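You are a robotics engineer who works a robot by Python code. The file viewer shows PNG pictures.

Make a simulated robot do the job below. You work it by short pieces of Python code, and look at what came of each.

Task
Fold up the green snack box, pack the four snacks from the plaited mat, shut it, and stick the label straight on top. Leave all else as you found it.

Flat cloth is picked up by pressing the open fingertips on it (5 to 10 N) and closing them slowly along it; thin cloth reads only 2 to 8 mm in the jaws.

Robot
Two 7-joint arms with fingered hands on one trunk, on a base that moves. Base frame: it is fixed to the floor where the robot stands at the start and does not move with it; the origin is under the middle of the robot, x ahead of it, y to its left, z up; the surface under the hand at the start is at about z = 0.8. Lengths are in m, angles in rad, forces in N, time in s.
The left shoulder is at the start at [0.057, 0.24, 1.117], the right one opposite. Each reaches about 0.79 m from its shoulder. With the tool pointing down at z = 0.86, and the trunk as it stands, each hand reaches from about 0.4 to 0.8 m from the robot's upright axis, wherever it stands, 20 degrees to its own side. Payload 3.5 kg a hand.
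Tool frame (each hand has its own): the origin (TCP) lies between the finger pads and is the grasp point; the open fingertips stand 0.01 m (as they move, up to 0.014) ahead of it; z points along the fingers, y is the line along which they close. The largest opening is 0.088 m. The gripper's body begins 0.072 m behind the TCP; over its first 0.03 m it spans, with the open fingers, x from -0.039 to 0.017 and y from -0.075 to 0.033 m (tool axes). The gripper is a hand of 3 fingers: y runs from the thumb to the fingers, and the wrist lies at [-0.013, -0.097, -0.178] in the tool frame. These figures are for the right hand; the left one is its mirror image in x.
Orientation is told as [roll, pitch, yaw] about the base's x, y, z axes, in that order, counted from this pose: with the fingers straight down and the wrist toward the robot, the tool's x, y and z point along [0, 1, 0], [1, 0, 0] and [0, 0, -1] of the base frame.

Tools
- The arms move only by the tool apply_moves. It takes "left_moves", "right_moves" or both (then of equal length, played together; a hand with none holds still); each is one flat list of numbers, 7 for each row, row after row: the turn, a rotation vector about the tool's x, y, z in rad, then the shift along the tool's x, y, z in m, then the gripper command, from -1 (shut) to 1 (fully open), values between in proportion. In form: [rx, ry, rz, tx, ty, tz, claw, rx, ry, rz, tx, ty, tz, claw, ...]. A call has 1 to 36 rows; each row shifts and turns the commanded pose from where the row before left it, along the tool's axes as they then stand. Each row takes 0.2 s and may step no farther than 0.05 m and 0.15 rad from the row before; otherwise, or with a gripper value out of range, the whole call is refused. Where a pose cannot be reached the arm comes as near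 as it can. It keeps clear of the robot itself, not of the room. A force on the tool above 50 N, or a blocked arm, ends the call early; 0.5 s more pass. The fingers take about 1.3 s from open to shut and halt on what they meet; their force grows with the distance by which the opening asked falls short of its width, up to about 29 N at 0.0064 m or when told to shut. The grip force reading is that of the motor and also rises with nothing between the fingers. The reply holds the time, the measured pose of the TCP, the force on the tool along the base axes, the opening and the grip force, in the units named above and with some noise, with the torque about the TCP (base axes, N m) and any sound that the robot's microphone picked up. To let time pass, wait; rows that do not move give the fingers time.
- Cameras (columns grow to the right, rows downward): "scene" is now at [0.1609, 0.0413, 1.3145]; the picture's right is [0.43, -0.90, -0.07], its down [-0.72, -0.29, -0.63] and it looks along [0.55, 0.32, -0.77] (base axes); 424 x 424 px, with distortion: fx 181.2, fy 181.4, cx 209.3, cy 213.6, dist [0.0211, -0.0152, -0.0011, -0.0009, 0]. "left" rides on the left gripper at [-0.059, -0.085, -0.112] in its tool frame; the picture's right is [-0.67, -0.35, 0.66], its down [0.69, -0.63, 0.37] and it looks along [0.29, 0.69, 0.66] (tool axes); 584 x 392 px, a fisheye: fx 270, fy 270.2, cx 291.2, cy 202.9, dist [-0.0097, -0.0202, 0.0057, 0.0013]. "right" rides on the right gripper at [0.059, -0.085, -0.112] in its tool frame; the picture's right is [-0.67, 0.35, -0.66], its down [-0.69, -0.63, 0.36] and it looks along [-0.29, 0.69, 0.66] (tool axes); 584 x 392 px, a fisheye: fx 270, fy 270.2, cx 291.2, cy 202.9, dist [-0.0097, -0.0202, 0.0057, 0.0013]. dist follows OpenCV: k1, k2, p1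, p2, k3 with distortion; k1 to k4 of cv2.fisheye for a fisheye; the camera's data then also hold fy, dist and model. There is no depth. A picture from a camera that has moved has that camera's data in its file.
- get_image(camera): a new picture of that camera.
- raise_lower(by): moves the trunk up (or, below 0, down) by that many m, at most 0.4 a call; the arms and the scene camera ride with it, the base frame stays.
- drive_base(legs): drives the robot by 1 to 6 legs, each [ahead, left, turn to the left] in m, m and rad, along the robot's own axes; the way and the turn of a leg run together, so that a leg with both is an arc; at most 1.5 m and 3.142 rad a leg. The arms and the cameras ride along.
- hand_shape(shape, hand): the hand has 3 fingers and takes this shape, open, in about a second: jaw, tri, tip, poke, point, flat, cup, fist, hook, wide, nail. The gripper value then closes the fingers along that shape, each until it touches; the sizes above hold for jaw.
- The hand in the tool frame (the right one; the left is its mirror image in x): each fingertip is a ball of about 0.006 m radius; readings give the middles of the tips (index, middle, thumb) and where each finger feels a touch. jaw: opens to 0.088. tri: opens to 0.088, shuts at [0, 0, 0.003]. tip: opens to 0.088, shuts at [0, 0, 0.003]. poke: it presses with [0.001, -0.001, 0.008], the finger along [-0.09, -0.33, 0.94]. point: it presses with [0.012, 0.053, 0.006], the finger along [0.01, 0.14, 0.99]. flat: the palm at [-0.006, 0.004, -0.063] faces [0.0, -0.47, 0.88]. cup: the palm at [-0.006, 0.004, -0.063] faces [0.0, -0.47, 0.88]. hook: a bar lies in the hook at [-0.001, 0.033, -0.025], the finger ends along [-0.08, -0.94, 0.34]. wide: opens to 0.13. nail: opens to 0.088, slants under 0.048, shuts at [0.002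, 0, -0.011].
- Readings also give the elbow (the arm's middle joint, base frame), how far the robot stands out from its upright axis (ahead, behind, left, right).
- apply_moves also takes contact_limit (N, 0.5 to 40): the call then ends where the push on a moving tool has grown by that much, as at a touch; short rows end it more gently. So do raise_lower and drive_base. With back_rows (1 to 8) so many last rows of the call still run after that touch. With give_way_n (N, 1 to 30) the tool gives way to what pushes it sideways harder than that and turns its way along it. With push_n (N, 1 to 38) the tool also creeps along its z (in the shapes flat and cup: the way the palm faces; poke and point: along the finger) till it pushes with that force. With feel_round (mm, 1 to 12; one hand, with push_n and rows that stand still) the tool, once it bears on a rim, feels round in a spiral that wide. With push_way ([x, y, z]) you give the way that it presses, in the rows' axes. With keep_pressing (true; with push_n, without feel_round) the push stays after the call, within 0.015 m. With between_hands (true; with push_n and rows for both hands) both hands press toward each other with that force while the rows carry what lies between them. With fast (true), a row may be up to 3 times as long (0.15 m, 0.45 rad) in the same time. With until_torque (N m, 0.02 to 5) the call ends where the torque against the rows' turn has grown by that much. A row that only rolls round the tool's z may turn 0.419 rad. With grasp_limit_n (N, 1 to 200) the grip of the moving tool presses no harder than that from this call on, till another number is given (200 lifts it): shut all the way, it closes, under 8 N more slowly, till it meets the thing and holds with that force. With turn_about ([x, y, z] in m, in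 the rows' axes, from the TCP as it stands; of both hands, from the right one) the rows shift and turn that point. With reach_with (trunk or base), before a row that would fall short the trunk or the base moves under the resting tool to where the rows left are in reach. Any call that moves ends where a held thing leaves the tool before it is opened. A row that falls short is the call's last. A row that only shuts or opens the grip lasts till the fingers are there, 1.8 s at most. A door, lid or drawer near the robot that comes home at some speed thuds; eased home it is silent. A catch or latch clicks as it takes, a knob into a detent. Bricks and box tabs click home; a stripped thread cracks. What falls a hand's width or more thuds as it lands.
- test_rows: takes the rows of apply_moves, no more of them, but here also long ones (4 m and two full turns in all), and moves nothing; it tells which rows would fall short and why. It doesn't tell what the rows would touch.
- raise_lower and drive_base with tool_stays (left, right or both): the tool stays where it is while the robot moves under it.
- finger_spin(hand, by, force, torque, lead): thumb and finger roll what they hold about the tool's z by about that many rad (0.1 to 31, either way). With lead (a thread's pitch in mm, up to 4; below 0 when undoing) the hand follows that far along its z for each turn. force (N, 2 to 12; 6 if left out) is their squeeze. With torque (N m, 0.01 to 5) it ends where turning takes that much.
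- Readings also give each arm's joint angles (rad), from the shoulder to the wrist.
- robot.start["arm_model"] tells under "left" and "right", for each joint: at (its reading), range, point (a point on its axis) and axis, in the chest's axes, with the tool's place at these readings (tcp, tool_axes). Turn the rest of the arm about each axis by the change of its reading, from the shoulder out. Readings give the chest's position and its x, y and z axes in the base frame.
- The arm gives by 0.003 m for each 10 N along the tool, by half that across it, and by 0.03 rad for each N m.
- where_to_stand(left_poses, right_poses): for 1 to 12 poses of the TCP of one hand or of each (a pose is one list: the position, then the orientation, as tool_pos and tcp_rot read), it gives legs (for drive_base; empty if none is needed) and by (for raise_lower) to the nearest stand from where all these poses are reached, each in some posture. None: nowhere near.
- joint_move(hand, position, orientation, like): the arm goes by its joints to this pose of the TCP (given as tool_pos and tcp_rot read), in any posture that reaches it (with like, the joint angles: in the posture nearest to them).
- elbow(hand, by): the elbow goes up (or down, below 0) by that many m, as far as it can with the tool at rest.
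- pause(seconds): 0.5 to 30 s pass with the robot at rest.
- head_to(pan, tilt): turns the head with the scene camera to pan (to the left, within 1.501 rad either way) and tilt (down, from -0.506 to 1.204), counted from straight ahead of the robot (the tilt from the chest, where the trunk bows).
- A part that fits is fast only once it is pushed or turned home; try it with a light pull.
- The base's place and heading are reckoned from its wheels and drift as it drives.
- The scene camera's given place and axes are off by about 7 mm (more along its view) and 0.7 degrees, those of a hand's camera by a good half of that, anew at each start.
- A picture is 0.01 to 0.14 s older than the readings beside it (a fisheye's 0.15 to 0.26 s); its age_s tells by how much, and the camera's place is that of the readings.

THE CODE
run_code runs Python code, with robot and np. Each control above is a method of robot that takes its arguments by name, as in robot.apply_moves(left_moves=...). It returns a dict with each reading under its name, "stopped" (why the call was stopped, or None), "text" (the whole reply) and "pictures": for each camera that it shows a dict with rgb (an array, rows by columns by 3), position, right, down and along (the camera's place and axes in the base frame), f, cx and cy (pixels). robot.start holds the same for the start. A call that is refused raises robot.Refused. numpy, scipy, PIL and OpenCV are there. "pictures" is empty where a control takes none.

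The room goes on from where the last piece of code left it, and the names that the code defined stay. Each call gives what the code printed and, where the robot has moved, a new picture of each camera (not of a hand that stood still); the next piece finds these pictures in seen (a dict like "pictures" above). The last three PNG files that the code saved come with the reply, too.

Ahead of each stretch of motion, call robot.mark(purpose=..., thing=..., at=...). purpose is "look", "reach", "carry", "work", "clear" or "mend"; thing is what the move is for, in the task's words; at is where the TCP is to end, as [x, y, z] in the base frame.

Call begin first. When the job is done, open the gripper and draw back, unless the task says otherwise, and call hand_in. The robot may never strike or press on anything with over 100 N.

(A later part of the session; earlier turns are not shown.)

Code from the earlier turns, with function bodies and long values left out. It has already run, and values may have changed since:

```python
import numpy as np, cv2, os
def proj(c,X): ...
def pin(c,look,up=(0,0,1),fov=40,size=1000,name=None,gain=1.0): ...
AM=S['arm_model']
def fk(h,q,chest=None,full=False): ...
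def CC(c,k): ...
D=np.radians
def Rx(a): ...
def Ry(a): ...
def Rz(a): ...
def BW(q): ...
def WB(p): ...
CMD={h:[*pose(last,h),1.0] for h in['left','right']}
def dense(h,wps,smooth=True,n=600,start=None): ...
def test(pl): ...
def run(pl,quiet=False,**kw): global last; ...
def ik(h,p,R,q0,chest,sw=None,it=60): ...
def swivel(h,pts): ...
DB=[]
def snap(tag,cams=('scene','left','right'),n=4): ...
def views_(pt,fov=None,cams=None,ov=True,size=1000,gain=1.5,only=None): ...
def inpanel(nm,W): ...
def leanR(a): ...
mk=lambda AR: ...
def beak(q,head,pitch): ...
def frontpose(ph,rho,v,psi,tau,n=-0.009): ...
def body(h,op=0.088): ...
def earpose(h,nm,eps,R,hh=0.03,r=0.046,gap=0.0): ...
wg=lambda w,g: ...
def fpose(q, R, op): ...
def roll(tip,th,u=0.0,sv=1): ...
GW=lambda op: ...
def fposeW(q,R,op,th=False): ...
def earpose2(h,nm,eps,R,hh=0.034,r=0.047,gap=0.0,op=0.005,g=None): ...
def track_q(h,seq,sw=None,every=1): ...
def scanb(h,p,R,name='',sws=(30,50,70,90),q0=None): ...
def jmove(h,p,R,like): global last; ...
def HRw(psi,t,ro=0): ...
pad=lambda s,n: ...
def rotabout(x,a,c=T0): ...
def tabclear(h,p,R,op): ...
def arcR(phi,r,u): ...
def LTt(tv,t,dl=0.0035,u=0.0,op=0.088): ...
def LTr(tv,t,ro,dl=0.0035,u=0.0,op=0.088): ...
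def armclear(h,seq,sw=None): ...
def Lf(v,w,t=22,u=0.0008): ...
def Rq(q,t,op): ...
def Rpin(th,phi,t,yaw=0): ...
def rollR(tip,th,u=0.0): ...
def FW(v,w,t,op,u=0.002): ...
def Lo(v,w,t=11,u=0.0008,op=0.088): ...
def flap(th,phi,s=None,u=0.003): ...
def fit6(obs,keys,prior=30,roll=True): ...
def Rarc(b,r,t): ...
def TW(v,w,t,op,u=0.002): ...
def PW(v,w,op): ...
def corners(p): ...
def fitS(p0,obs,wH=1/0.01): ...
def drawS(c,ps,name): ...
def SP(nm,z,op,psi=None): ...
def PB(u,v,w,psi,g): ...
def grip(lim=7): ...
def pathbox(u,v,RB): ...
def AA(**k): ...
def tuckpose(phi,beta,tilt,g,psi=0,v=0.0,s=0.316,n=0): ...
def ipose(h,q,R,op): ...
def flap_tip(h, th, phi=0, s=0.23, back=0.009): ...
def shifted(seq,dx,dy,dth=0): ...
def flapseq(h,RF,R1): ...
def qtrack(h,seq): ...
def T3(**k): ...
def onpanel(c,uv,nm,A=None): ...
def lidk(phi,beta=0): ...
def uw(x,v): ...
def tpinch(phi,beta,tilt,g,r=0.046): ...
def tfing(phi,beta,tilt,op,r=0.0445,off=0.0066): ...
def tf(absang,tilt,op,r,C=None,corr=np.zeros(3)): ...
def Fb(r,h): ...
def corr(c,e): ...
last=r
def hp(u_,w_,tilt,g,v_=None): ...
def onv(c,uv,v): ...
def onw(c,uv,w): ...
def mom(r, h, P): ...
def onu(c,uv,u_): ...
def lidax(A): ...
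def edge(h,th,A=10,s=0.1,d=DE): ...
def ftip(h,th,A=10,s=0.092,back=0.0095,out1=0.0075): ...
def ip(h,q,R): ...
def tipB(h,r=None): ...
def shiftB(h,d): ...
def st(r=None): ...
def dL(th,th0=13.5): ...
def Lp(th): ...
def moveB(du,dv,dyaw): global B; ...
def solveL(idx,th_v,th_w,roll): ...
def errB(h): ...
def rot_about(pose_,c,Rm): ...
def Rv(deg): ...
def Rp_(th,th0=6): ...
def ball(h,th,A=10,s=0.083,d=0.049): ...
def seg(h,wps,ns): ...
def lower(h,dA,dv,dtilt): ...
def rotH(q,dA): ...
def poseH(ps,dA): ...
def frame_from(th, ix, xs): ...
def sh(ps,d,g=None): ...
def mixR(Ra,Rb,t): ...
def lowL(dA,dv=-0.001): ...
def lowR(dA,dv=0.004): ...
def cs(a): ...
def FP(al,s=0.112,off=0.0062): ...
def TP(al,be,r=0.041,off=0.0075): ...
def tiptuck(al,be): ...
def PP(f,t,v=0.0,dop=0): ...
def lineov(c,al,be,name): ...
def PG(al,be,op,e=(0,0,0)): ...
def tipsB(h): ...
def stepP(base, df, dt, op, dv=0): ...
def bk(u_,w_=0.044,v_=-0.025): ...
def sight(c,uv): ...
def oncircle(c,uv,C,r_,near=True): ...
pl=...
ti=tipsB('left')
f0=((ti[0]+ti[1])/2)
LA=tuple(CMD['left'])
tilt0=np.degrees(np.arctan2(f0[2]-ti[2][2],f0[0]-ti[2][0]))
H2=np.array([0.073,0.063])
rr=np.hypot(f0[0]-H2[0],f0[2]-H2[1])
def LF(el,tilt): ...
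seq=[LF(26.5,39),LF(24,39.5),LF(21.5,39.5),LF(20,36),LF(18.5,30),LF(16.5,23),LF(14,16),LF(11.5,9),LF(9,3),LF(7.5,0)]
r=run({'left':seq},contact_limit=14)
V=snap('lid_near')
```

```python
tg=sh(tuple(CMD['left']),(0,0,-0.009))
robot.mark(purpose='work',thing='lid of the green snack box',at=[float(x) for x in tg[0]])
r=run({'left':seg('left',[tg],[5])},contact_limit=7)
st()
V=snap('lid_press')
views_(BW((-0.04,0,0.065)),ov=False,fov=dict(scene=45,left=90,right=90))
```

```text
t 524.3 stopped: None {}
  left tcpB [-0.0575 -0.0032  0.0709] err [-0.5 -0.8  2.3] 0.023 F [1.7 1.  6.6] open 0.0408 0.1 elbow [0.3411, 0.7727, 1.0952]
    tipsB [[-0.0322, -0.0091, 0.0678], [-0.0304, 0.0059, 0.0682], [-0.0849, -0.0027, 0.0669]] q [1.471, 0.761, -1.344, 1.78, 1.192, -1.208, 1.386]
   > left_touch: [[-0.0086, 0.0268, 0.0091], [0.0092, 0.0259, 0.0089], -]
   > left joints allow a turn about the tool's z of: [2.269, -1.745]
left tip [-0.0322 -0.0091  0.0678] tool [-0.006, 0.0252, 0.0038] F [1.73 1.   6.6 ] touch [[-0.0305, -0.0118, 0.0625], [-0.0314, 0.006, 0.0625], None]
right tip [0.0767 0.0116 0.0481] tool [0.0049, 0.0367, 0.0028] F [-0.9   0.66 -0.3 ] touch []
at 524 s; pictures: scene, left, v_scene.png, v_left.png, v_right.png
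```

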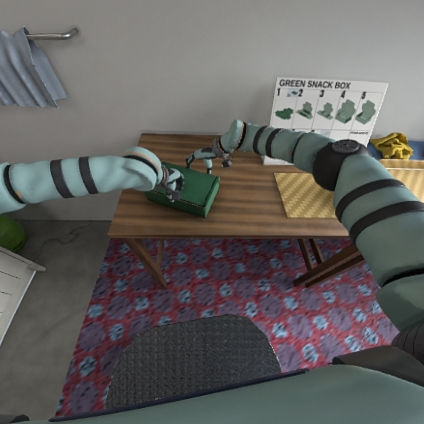

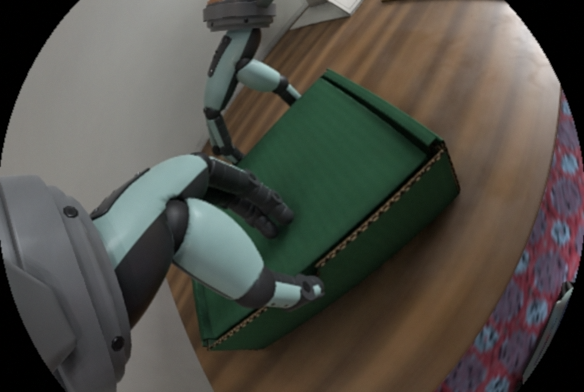

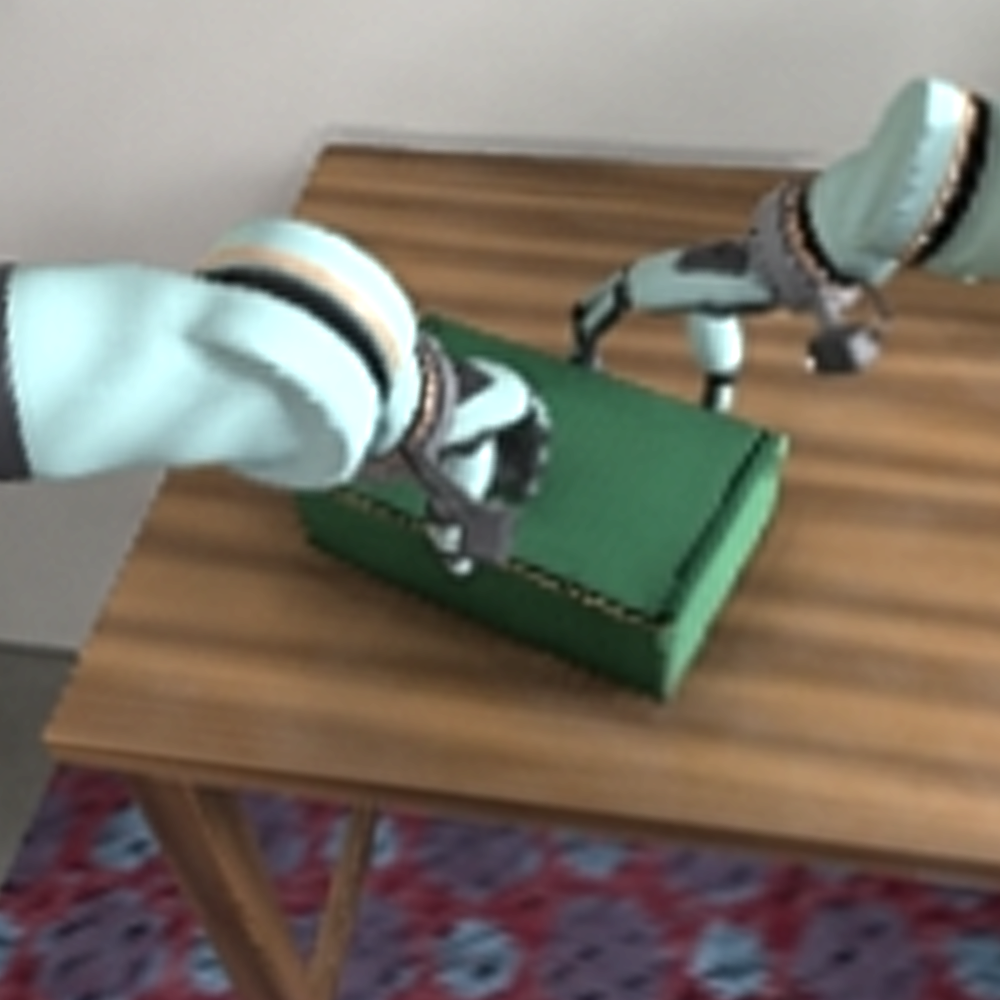

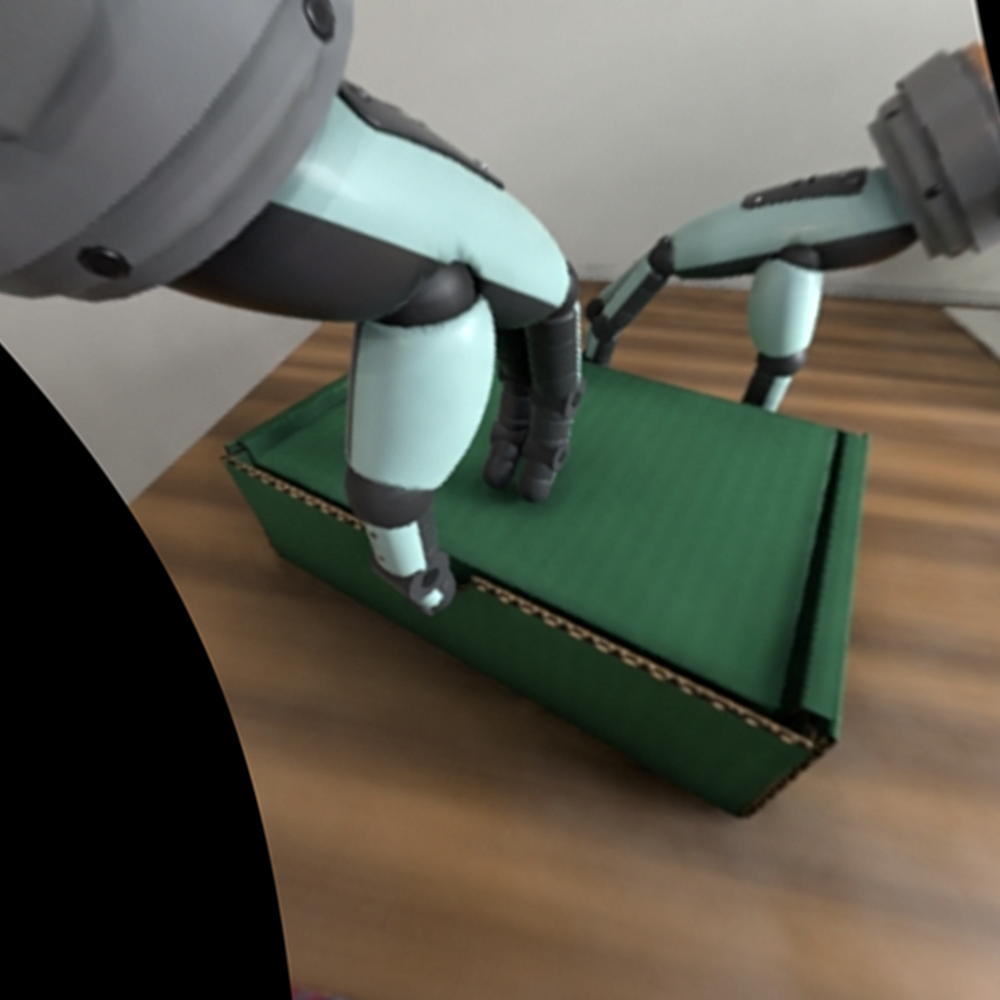

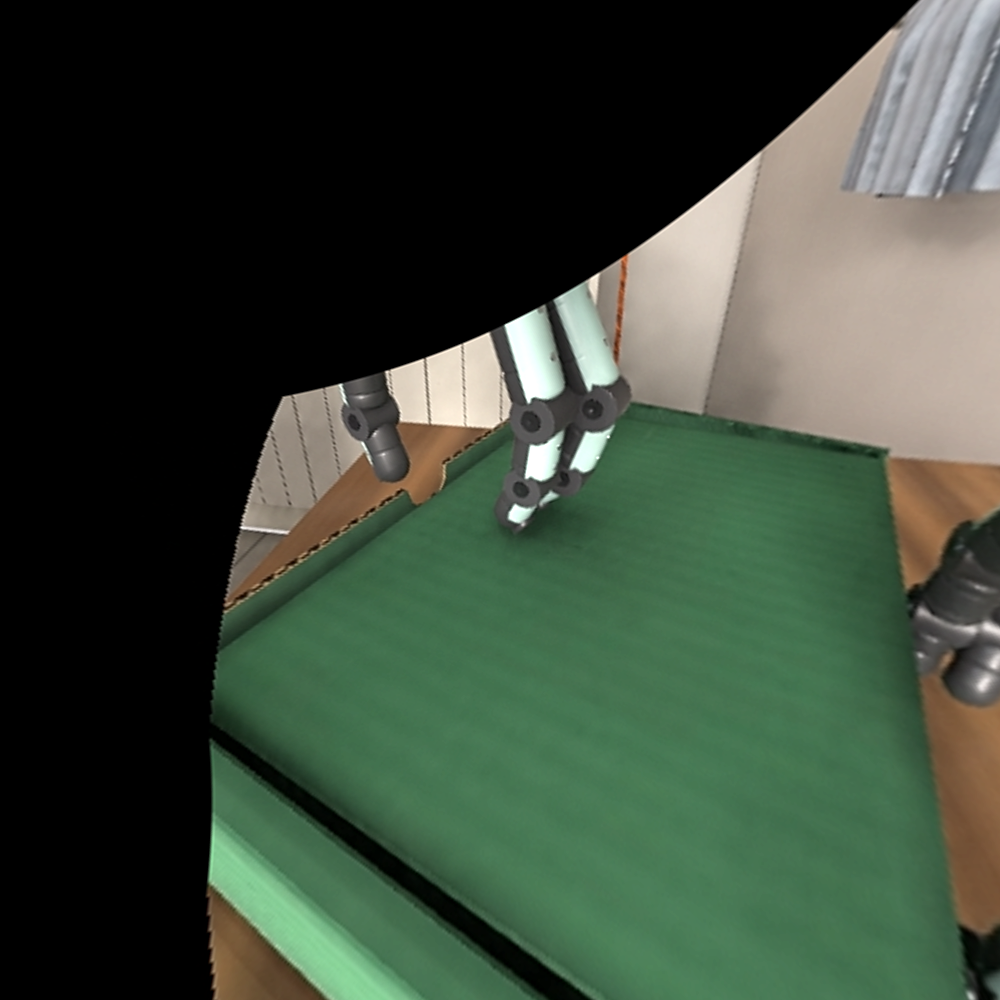

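```python
def vis(c,P):
    d=P-c['position'];dist=np.linalg.norm(d);ang=np.degrees(np.arccos(d@c['along']/dist))
    uv=proj(c,P);H_,W_=c['rgb'].shape[:2]
    return dist,ang,(0<uv[0]<W_ and 0<uv[1]<H_ and ang<62)
for nm,P in (('disp',np.array([0.45,-0.25,0.873])),('board',np.array([0.73,-0.15,0.9]))):
    out=[]
    for i,(tag,d,l) in enumerate(DB):
        for k,c in d.items():
            c=CC(c,k)
            dist,ang,ok=vis(c,P)
            if ok: out.append((dist/c['f'],i,tag,k,round(dist,2),round(ang),np.round(c['position'],2).tolist()))
    out.sort()
    print(nm,len(out))
    for o in out[:14]: print('  ',o)
print([ (i,t[0]) for i,t in enumerate(DB)][:12])
```

```text
disp 202
   (np.float64(0.002157685384489743), 94, 'pretuck', 'right', np.float64(0.58), 55, [0.41, 0.32, 1.0])
   (np.float64(0.002162208180642652), 98, 'tuckC', 'right', np.float64(0.58), 55, [0.41, 0.32, 1.0])
   (np.float64(0.0021639122217795353), 99, 'tuckD', 'right', np.float64(0.58), 55, [0.41, 0.32, 1.0])
   (np.float64(0.0021648084001572344), 100, 'tuckE', 'right', np.float64(0.58), 55, [0.41, 0.32, 1.0])
   (np.float64(0.0021648329389293394), 101, 'tuckF', 'right', np.float64(0.58), 55, [0.41, 0.32, 1.01])
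   (np.float64(0.0021655833408052686), 96, 'tuckB', 'right', np.float64(0.58), 55, [0.41, 0.32, 1.0])
   (np.float64(0.0021655833408052686), 97, 'tuckB', 'right', np.float64(0.58), 55, [0.41, 0.32, 1.0])
   (np.float64(0.0021663772086613323), 95, 'tuckA', 'right', np.float64(0.58), 55, [0.41, 0.32, 1.0])
   (np.float64(0.0022137802633498266), 102, 'preflap', 'right', np.float64(0.6), 54, [0.39, 0.33, 1.0])
   (np.float64(0.0022608571520216893), 103, 'flapA', 'right', np.float64(0.61), 55, [0.4, 0.34, 1.0])
   (np.float64(0.002272875269373733), 104, 'flapB', 'right', np.float64(0.61), 55, [0.41, 0.35, 1.0])
   (np.float64(0.0022732346573031536), 105, 'flapC', 'right', np.float64(0.61), 55, [0.41, 0.35, 1.0])
   (np.float64(0.002273612655244169), 106, 'flapD', 'right', np.float64(0.61), 55, [0.4, 0.35, 1.0])
   (np.float64(0.002384730798109219), 107, 'flapE', 'right', np.float64(0.64), 60, [0.37, 0.38, 0.99])
board 238
   (np.float64(0.0008705699030026991), 87, 'g0', 'right', np.float64(0.24), 35, [0.52, -0.05, 0.93])
   (np.float64(0.0008705699030026991), 88, 'g1', 'right', np.float64(0.24), 35, [0.52, -0.05, 0.93])
   (np.float64(0.0009083715186397537), 86, 'hoverGreen', 'right', np.float64(0.25), 24, [0.52, -0.05, 0.98])
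   (np.float64(0.0021284448539181772), 94, 'pretuck', 'right', np.float64(0.57), 27, [0.41, 0.32, 1.0])
   (np.float64(0.002131109655731014), 98, 'tuckC', 'right', np.float64(0.58), 27, [0.41, 0.32, 1.0])
   (np.float64(0.002133266636080055), 99, 'tuckD', 'right', np.float64(0.58), 27, [0.41, 0.32, 1.0])
   (np.float64(0.002133798577343475), 101, 'tuckF', 'right', np.float64(0.58), 27, [0.41, 0.32, 1.01])
   (np.float64(0.0021340904129238786), 96, 'tuckB', 'right', np.float64(0.58), 27, [0.41, 0.32, 1.0])
   (np.float64(0.0021340904129238786), 97, 'tuckB', 'right', np.float64(0.58), 27, [0.41, 0.32, 1.0])
   (np.float64(0.002135307504305326), 95, 'tuckA', 'right', np.float64(0.58), 27, [0.41, 0.32, 1.0])
   (np.float64(0.002136390093804393), 100, 'tuckE', 'right', np.float64(0.58), 27, [0.41, 0.32, 1.0])
   (np.float64(0.0022123005548266863), 102, 'preflap', 'right', np.float64(0.6), 26, [0.39, 0.33, 1.0])
   (np.float64(0.002230409097797831), 103, 'flapA', 'right', np.float64(0.6), 28, [0.4, 0.34, 1.0])
   (np.float64(0.002235523764307043), 104, 'flapB', 'right', np.float64(0.6), 29, [0.41, 0.35, 1.0])
[(0, 'hoverR'), (1, 'hover2'), (2, 'held'), (3, 'scoop1'), (4, ''), (5, 'x'), (6, 'predrag'), (7, 'dragged'), (8, 'wide'), (9, 'dragged'), (10, 'rot'), (11, 'rot2')]
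at 524 s; pictures: none, as the robot has not moved
```

```python
c=CC(DB[86][1]['right'],'right')
pin(c,np.array([0.73,-0.12,0.9]),fov=100,size=1300,name='a.png',gain=1.3)
c=CC(DB[87][1]['right'],'right')
pin(c,np.array([0.71,-0.2,0.86]),fov=70,size=1200,name='b.png',gain=1.3)
c=CC(DB[94][1]['right'],'right')
pin(c,np.array([0.45,-0.25,0.86]),fov=30,size=1000,name='c.png',gain=1.3);
```

```text
at 524 s; pictures: a.png, b.png, c.png
```

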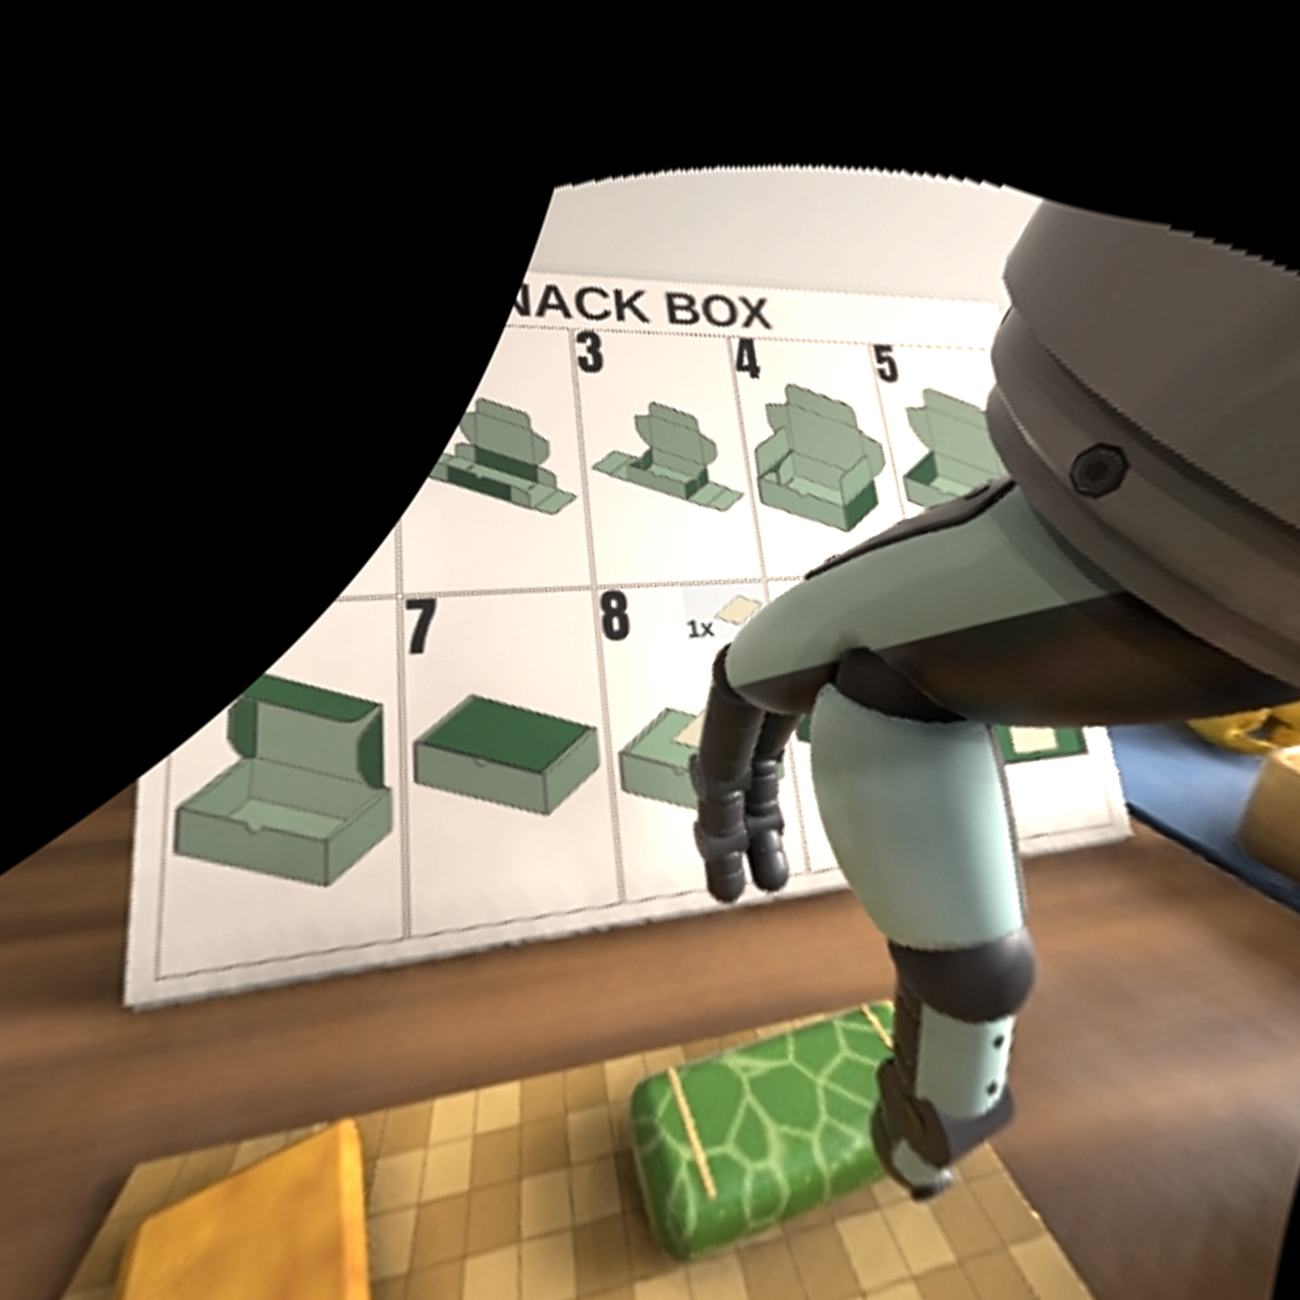

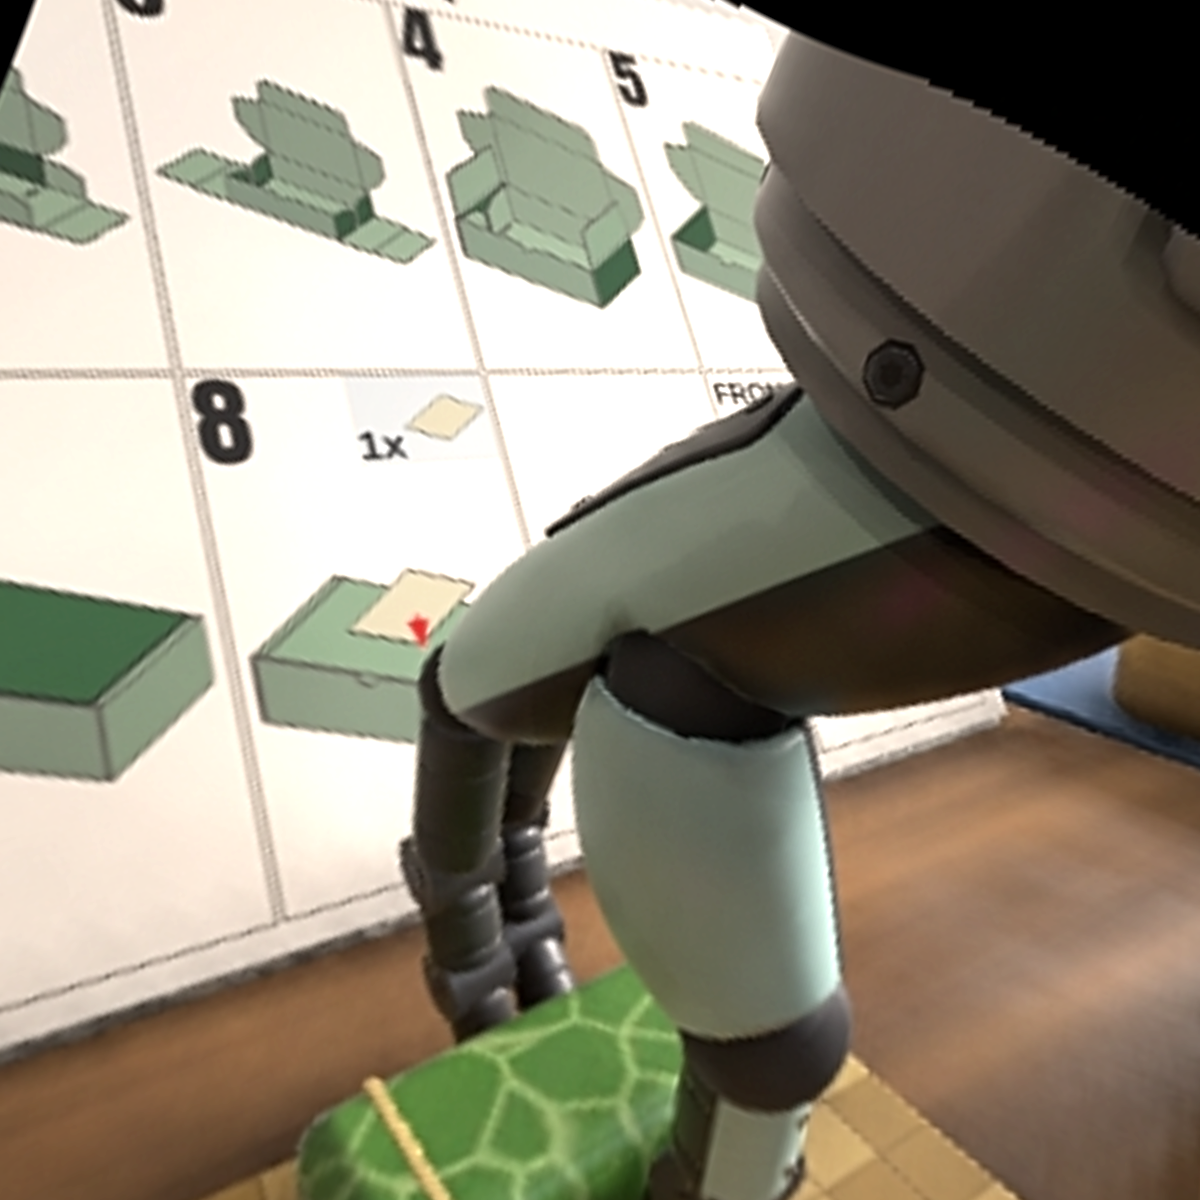

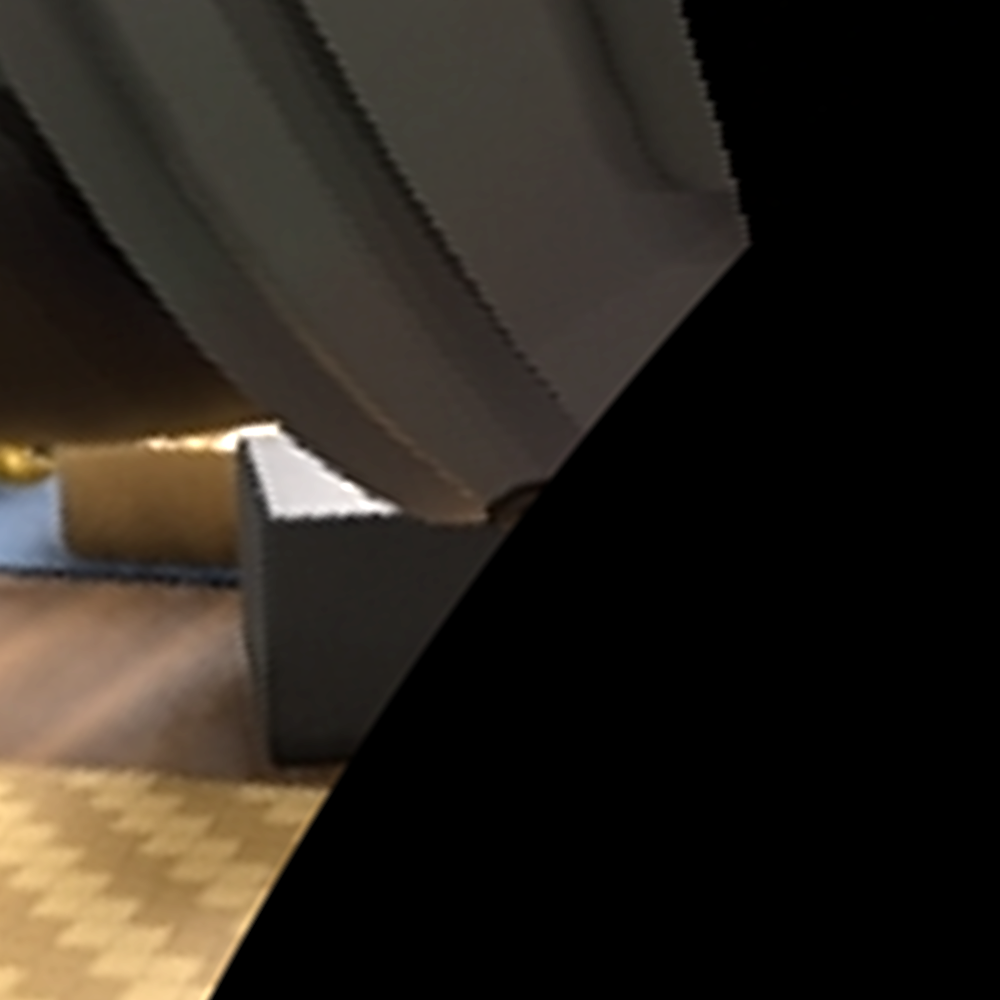

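```python
P=np.array([0.44,-0.25,0.86])
out=[]
for i,(tag,d,l) in enumerate(DB):
    if 'scene' in d:
        c=CC(d['scene'],'scene');dist,ang,ok=vis(c,P)
        if ok: out.append((round(dist,2),i,tag,round(ang),np.round(c['position'],2).tolist()))
out.sort();print(out[:40])
print(robot.start['pictures'].keys())
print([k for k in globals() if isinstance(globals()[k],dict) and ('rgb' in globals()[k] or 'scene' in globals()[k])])
```

```text
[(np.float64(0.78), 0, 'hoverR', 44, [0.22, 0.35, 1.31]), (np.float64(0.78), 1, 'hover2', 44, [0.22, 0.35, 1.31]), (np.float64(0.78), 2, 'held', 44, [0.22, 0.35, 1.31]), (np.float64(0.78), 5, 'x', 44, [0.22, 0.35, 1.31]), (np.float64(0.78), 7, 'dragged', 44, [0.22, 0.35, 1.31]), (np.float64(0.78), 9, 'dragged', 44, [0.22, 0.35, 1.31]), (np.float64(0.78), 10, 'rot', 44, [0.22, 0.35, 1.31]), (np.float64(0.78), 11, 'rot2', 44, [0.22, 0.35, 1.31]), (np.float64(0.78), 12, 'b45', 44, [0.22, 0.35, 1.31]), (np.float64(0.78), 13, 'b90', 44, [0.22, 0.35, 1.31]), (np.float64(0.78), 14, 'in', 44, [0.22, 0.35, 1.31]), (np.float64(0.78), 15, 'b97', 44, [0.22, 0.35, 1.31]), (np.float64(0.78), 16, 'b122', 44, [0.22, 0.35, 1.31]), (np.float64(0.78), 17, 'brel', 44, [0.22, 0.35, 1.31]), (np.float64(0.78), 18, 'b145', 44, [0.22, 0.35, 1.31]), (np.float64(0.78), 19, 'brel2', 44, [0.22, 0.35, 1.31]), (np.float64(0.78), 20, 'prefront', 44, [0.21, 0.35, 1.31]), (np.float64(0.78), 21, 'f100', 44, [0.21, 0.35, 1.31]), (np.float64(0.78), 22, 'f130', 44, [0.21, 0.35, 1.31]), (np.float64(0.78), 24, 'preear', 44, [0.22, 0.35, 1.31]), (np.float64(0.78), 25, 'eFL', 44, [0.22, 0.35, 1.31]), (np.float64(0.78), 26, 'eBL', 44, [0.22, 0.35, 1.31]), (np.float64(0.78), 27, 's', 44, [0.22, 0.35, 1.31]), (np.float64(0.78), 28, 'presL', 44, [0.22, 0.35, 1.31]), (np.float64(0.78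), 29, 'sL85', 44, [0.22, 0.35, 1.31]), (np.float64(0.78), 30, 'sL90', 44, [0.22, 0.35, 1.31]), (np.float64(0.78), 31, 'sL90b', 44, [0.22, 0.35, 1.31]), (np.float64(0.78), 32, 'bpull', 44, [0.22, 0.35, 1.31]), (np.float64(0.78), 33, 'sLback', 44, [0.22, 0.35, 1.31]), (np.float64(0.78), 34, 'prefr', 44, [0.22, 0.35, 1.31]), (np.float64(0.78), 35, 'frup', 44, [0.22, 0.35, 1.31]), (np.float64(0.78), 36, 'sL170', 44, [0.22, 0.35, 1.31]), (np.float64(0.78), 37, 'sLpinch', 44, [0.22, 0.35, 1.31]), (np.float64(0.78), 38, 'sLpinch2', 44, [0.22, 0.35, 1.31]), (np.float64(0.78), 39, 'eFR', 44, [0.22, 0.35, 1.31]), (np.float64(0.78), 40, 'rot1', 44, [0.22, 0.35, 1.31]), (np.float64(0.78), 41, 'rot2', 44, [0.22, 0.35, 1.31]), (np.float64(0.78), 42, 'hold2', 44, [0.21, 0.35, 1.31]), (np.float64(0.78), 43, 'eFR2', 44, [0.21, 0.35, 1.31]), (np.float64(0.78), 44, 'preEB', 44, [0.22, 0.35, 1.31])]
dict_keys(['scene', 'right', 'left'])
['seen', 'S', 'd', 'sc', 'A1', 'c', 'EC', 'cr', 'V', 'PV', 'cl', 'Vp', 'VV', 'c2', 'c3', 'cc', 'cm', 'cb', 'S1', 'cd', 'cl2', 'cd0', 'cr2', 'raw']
at 524 s; pictures: none, as the robot has not moved
```

```python
for k in ('S','sc','A1','S1','EC','VV','Vp'):
    x=globals()[k]
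    print(k,list(x.keys())[:6], np.round(x['position'],2) if 'position' in x else {kk:(np.round(v['position'],2).tolist() if isinstance(v,dict) and 'position' in v else None) for kk,v in x.items()})
P=np.array([0.44,-0.25,0.86])
for k,c in robot.start['pictures'].items():
    print(k,vis(CC(c,k),P),c['position'])
pin(CC(robot.start['pictures']['scene'],'scene'),P,up=(1,0,1),fov=35,name='a.png',gain=1.2)
pin(CC(robot.start['pictures']['right'],'right'),P,fov=60,name='b.png',gain=1.2)
pin(CC(DB[0][1]['scene'],'scene'),P,up=(1,0,1),fov=25,name='c.png',gain=1.2);
```

```text
S ['position', 'right', 'down', 'along', 'f', 'cx'] [0.22 0.35 1.31]
sc ['position', 'right', 'down', 'along', 'f', 'cx'] [0.16 0.04 1.31]
A1 ['scene', 'left', 'right'] {'scene': [0.22, 0.35, 1.31], 'left': [0.36, 0.74, 1.08], 'right': [0.38, 0.45, 1.14]}
S1 ['position', 'right', 'down', 'along', 'f', 'cx'] [0.22 0.35 1.31]
EC ['right', 'left', 'scene'] {'right': None, 'left': None, 'scene': None}
VV ['scene', 'left', 'right'] {'scene': [0.22, 0.35, 1.31], 'left': [0.46, 0.7, 0.91], 'right': [0.49, 0.36, 0.9]}
Vp ['scene', 'left', 'right'] {'scene': [0.22, 0.35, 1.31], 'left': [0.45, 0.69, 0.93], 'right': [0.49, 0.36, 0.91]}
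scene (np.float64(0.6090152996403564), np.float64(46.61247807793916), np.True_) [0.1609 0.0413 1.3145]
right (np.float64(0.44828781064599227), np.float64(36.97459657093672), np.True_) [0.3194 0.0816 1.1361]
left (np.float64(0.6719656322357139), np.float64(83.8928002756074), np.False_) [0.308  0.3727 1.0824]
at 524 s; pictures: a.png, b.png, c.png
```

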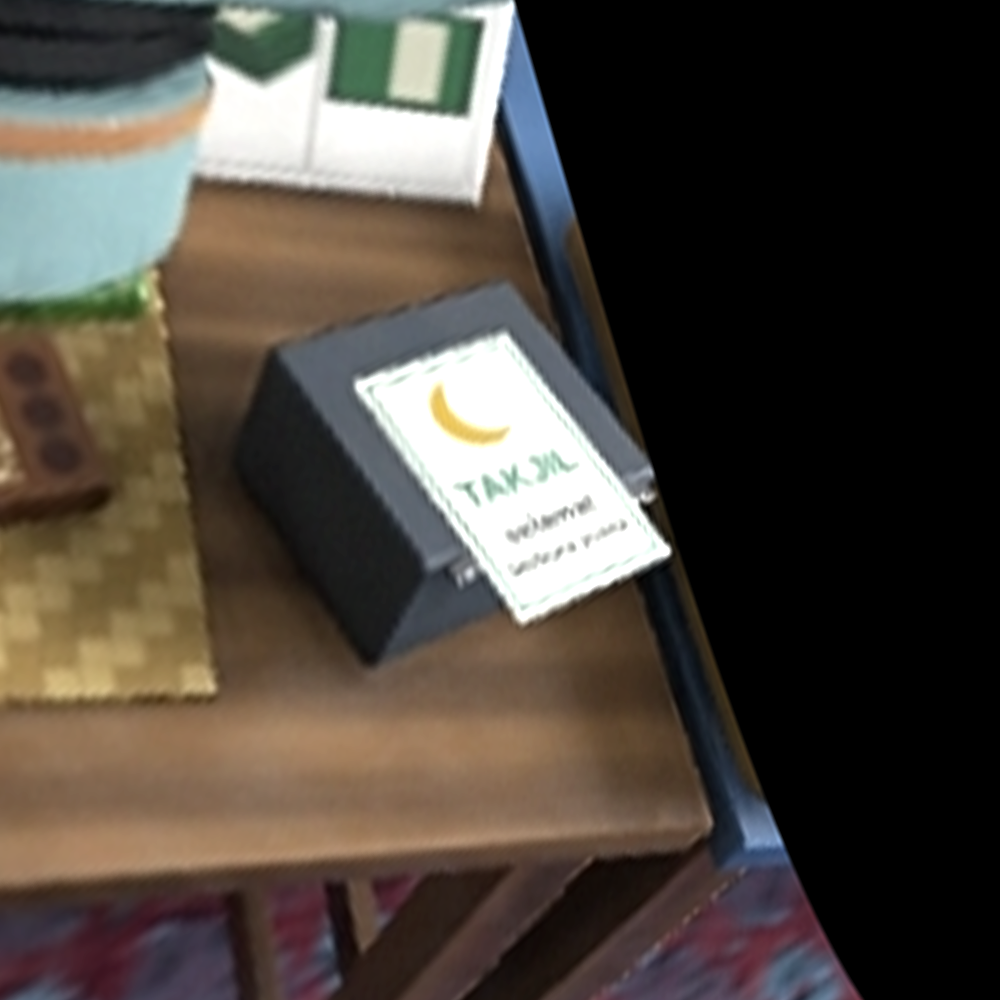

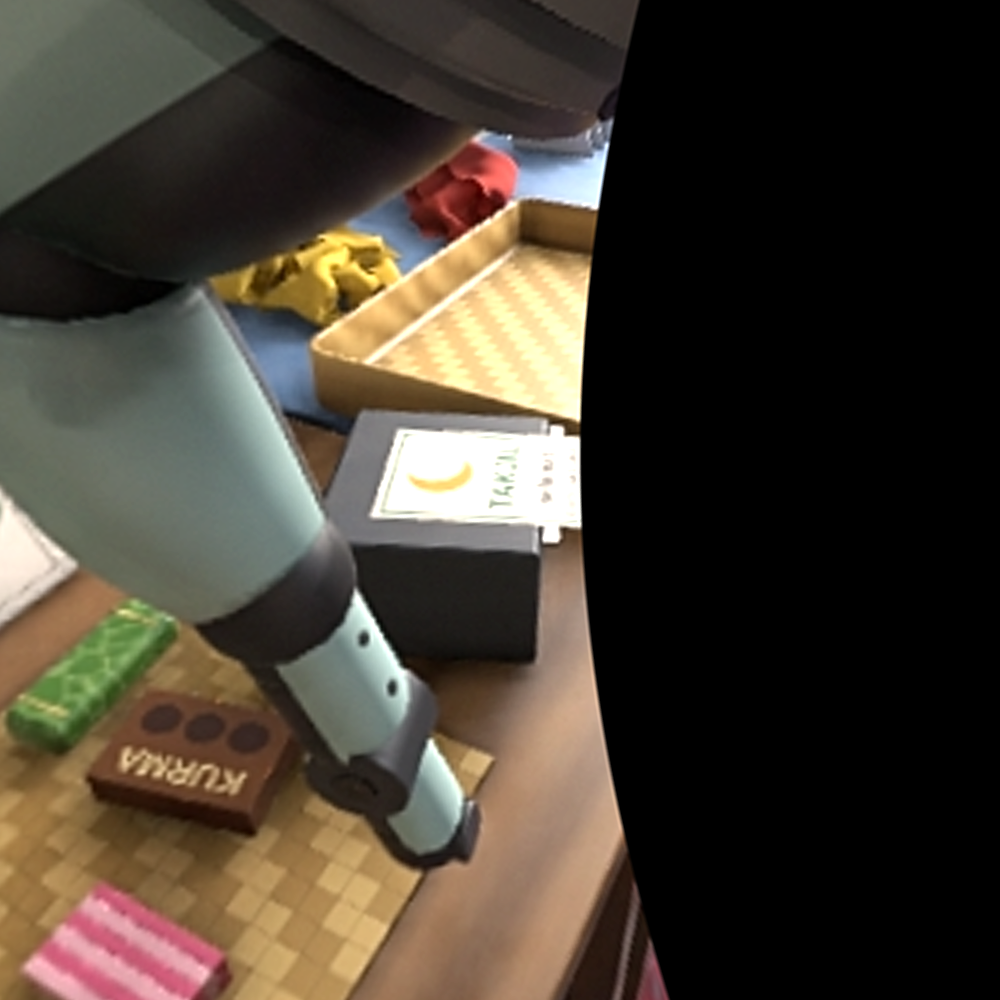

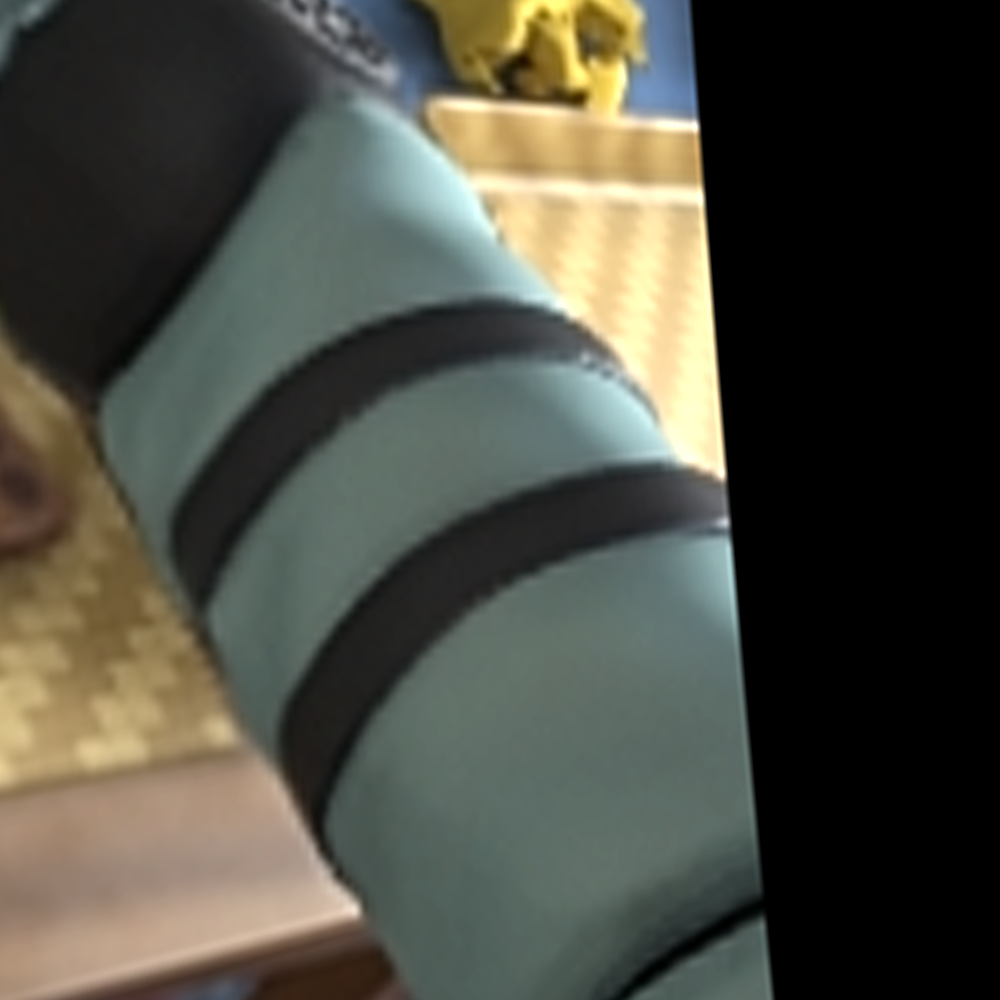

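```python
def RL(yaw,pit=0,roll=0):
    z=np.array([1.,0,0]);y=np.array([0,0,-1.]);x=np.cross(y,z)
    return Rz(yaw)@Ry(pit)@Rx(roll)@np.column_stack([x,y,z])
def chest_now(r=None):
    r=r or last
    return (np.array(r['chest position']),np.array(r['chest axes']).T)
try: CH=chest_now()
except Exception as e: print(e,[k for k in last if 'chest' in k])
print(CH)
RNG=np.array(AM['right']['range'])
def sols(h,p,R,ch,n=40,seed=0,sws=(None,)):
    rg=np.random.default_rng(seed);RN=np.array(AM[h]['range']);o=[]
    for i in range(n):
        q0=np.array(last[h+'_joint angles']).copy();q0[3]=1.5;q0[4:]=rg.uniform(-2.8,2.8,3)
        for sw in sws:
            q,e,pts=ik(h,p,R,q0,ch,None if sw is None else D(sw))
            q[4:]=(q[4:]+np.pi)%(2*np.pi)-np.pi
            if e<0.002 and not any(np.abs(q-x[0]).max()<0.3 for x in o): o.append((q,np.min(np.minimum(q-RN[:,0],RN[:,1]-q)),pts,sw))
    return o
qn=np.array(last['right_joint angles']);print('swivel now',np.degrees(swivel('right',fk('right',qn,CH,True)[2])))
for nm,p,R in (('pick',np.array([0.395,-0.267,0.874]),RL(15,0)),('place',BW((-0.04,-0.023,0.09)),RL(-27,15))):
    print(nm)
    for q,m,pts,sw in sols('right',p,R,CH,n=8,sws=(30,55,80)): print(sw,np.round(q,2),'m%.2f'%m,'elb',np.round(pts[3],2),'wr',np.round(pts[5],2))
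```

```text
(array([0.0034, 0.4239, 1.1228]), array([[ 0.9848, -0.0058,  0.1733],
       [ 0.0057,  1.    ,  0.0009],
       [-0.1733,  0.0001,  0.9849]]))
swivel now 106.78460766695952
pick
30 [ 0.14  0.87  0.93  1.07  1.89 -1.7   2.47] m0.53 elb [ 0.07 -0.06  0.94] wr [ 0.22 -0.3   0.97]
80 [-0.19  1.21  0.38  1.05  2.48 -1.14  2.17] m0.39 elb [ 0.02 -0.1   1.02] wr [ 0.22 -0.3   0.97]
30 [ 0.14  0.87  0.93  1.07 -2.29  1.7  -1.71] m0.57 elb [ 0.07 -0.06  0.94] wr [ 0.22 -0.3   0.97]
55 [-0.04  1.02  0.66  1.06 -1.8   1.4  -1.59] m1.03 elb [ 0.03 -0.08  0.97] wr [ 0.22 -0.3   0.97]
80 [-0.18  1.21  0.38  1.05 -1.29  1.15 -1.59] m0.97 elb [ 0.02 -0.1   1.02] wr [ 0.22 -0.3   0.97]
80 [ 3.04  2.57 -2.84  0.9  -1.26  1.19 -1.75] m-0.28 elb [ 0.04 -0.09  1.04] wr [ 0.22 -0.3   0.97]
place
30 [ 1.02 -0.05 -0.68  1.46  0.86 -2.53 -0.84] m0.34 elb [0.28 0.26 0.93] wr [0.41 0.5  1.03]
55 [ 1.22  0.15 -0.97  1.47  1.26 -2.48 -0.55] m0.38 elb [0.32 0.23 0.98] wr [0.41 0.5  1.03]
80 [ 1.47  0.28 -1.28  1.48  1.47 -2.22 -0.45] m0.64 elb [0.35 0.22 1.05] wr [0.41 0.5  1.03]
30 [ 1.02 -0.05 -0.68  1.46  2.    2.53  0.29] m0.34 elb [0.28 0.26 0.93] wr [0.41 0.5  1.03]
55 [ 1.22  0.15 -0.97  1.47  2.46  2.48  0.65] m0.38 elb [0.32 0.23 0.98] wr [0.41 0.5  1.03]
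80 [ 1.47  0.28 -1.28  1.48  3.03  2.22  1.11] m-0.17 elb [0.35 0.22 1.05] wr [0.41 0.5  1.03]
at 524 s; pictures: none, as the robot has not moved
```

```python
def trk(h,wps,q0,sw=None,n=14,ch=None):
    P_,R_,g=dense(h,wps[1:],True,n*6+1,start=wps[0]);q=np.array(q0,float)
    for i in range(len(P_)):
        s=None if sw is None else D(np.interp(i/(len(P_)-1),np.linspace(0,1,len(sw)),sw))
        q,e,pts=ik(h,P_[i],R_[i].as_matrix(),q,ch or CH,s)
        if i%6==0: print('  ',np.round(P_[i],3),'e%.3f'%e,np.round(q,2),'elb',np.round(pts[3],2),'wr',np.round(pts[5],2),'sw%.0f'%np.degrees(swivel(h,pts)))
    return q
for phi in (0,15):
    wps=[(np.array([0.395,-0.267,0.874]),RL(15+phi,0),-1),(np.array([0.36,-0.27,0.92]),RL(15+phi,5),-1),(np.array([0.46,0.1,0.96]),RL(-5+phi,15),-1),(BW((-0.04,-0.023,0.09)),RL(-27+phi,15),-1)]
    for q0 in ([-0.04,1.02,0.66,1.06,-1.8,1.4,-1.59],[-0.19,1.21,0.38,1.05,2.48,-1.14,2.17]):
        print(phi,q0);trk('right',wps,q0,sw=(70,80),n=8)
```

```text
0 [-0.04, 1.02, 0.66, 1.06, -1.8, 1.4, -1.59]
Traceback (most recent call last):
  File "code267", line 11, in <module>
    print(phi,q0);trk('right',wps,q0,sw=(70,80),n=8)
                  ~~~^^^^^^^^^^^^^^^^^^^^^^^^^^^^^^^
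  File "code267", line 2, in trk
    P_,R_,g=dense(h,wps[1:],True,n*6+1,start=wps[0]);q=np.array(q0,float)
            ~~~~~^^^^^^^^^^^^^^^^^^^^^^^^^^^^^^^^^^^
  File "code10", line 18, in dense
    for a,b in zip(W[:-1],W[1:]): s.append(s[-1]+max(np.linalg.norm(b[0]-a[0]),ang(a[1],b[1])*0.25,abs(b[2]-a[2])*0.01,1e-5))
                                                                               ~~~^^^^^^^^^^^
TypeError: 'numpy.float64' object is not callable
at 524 s; pictures: none, as the robot has not moved
```

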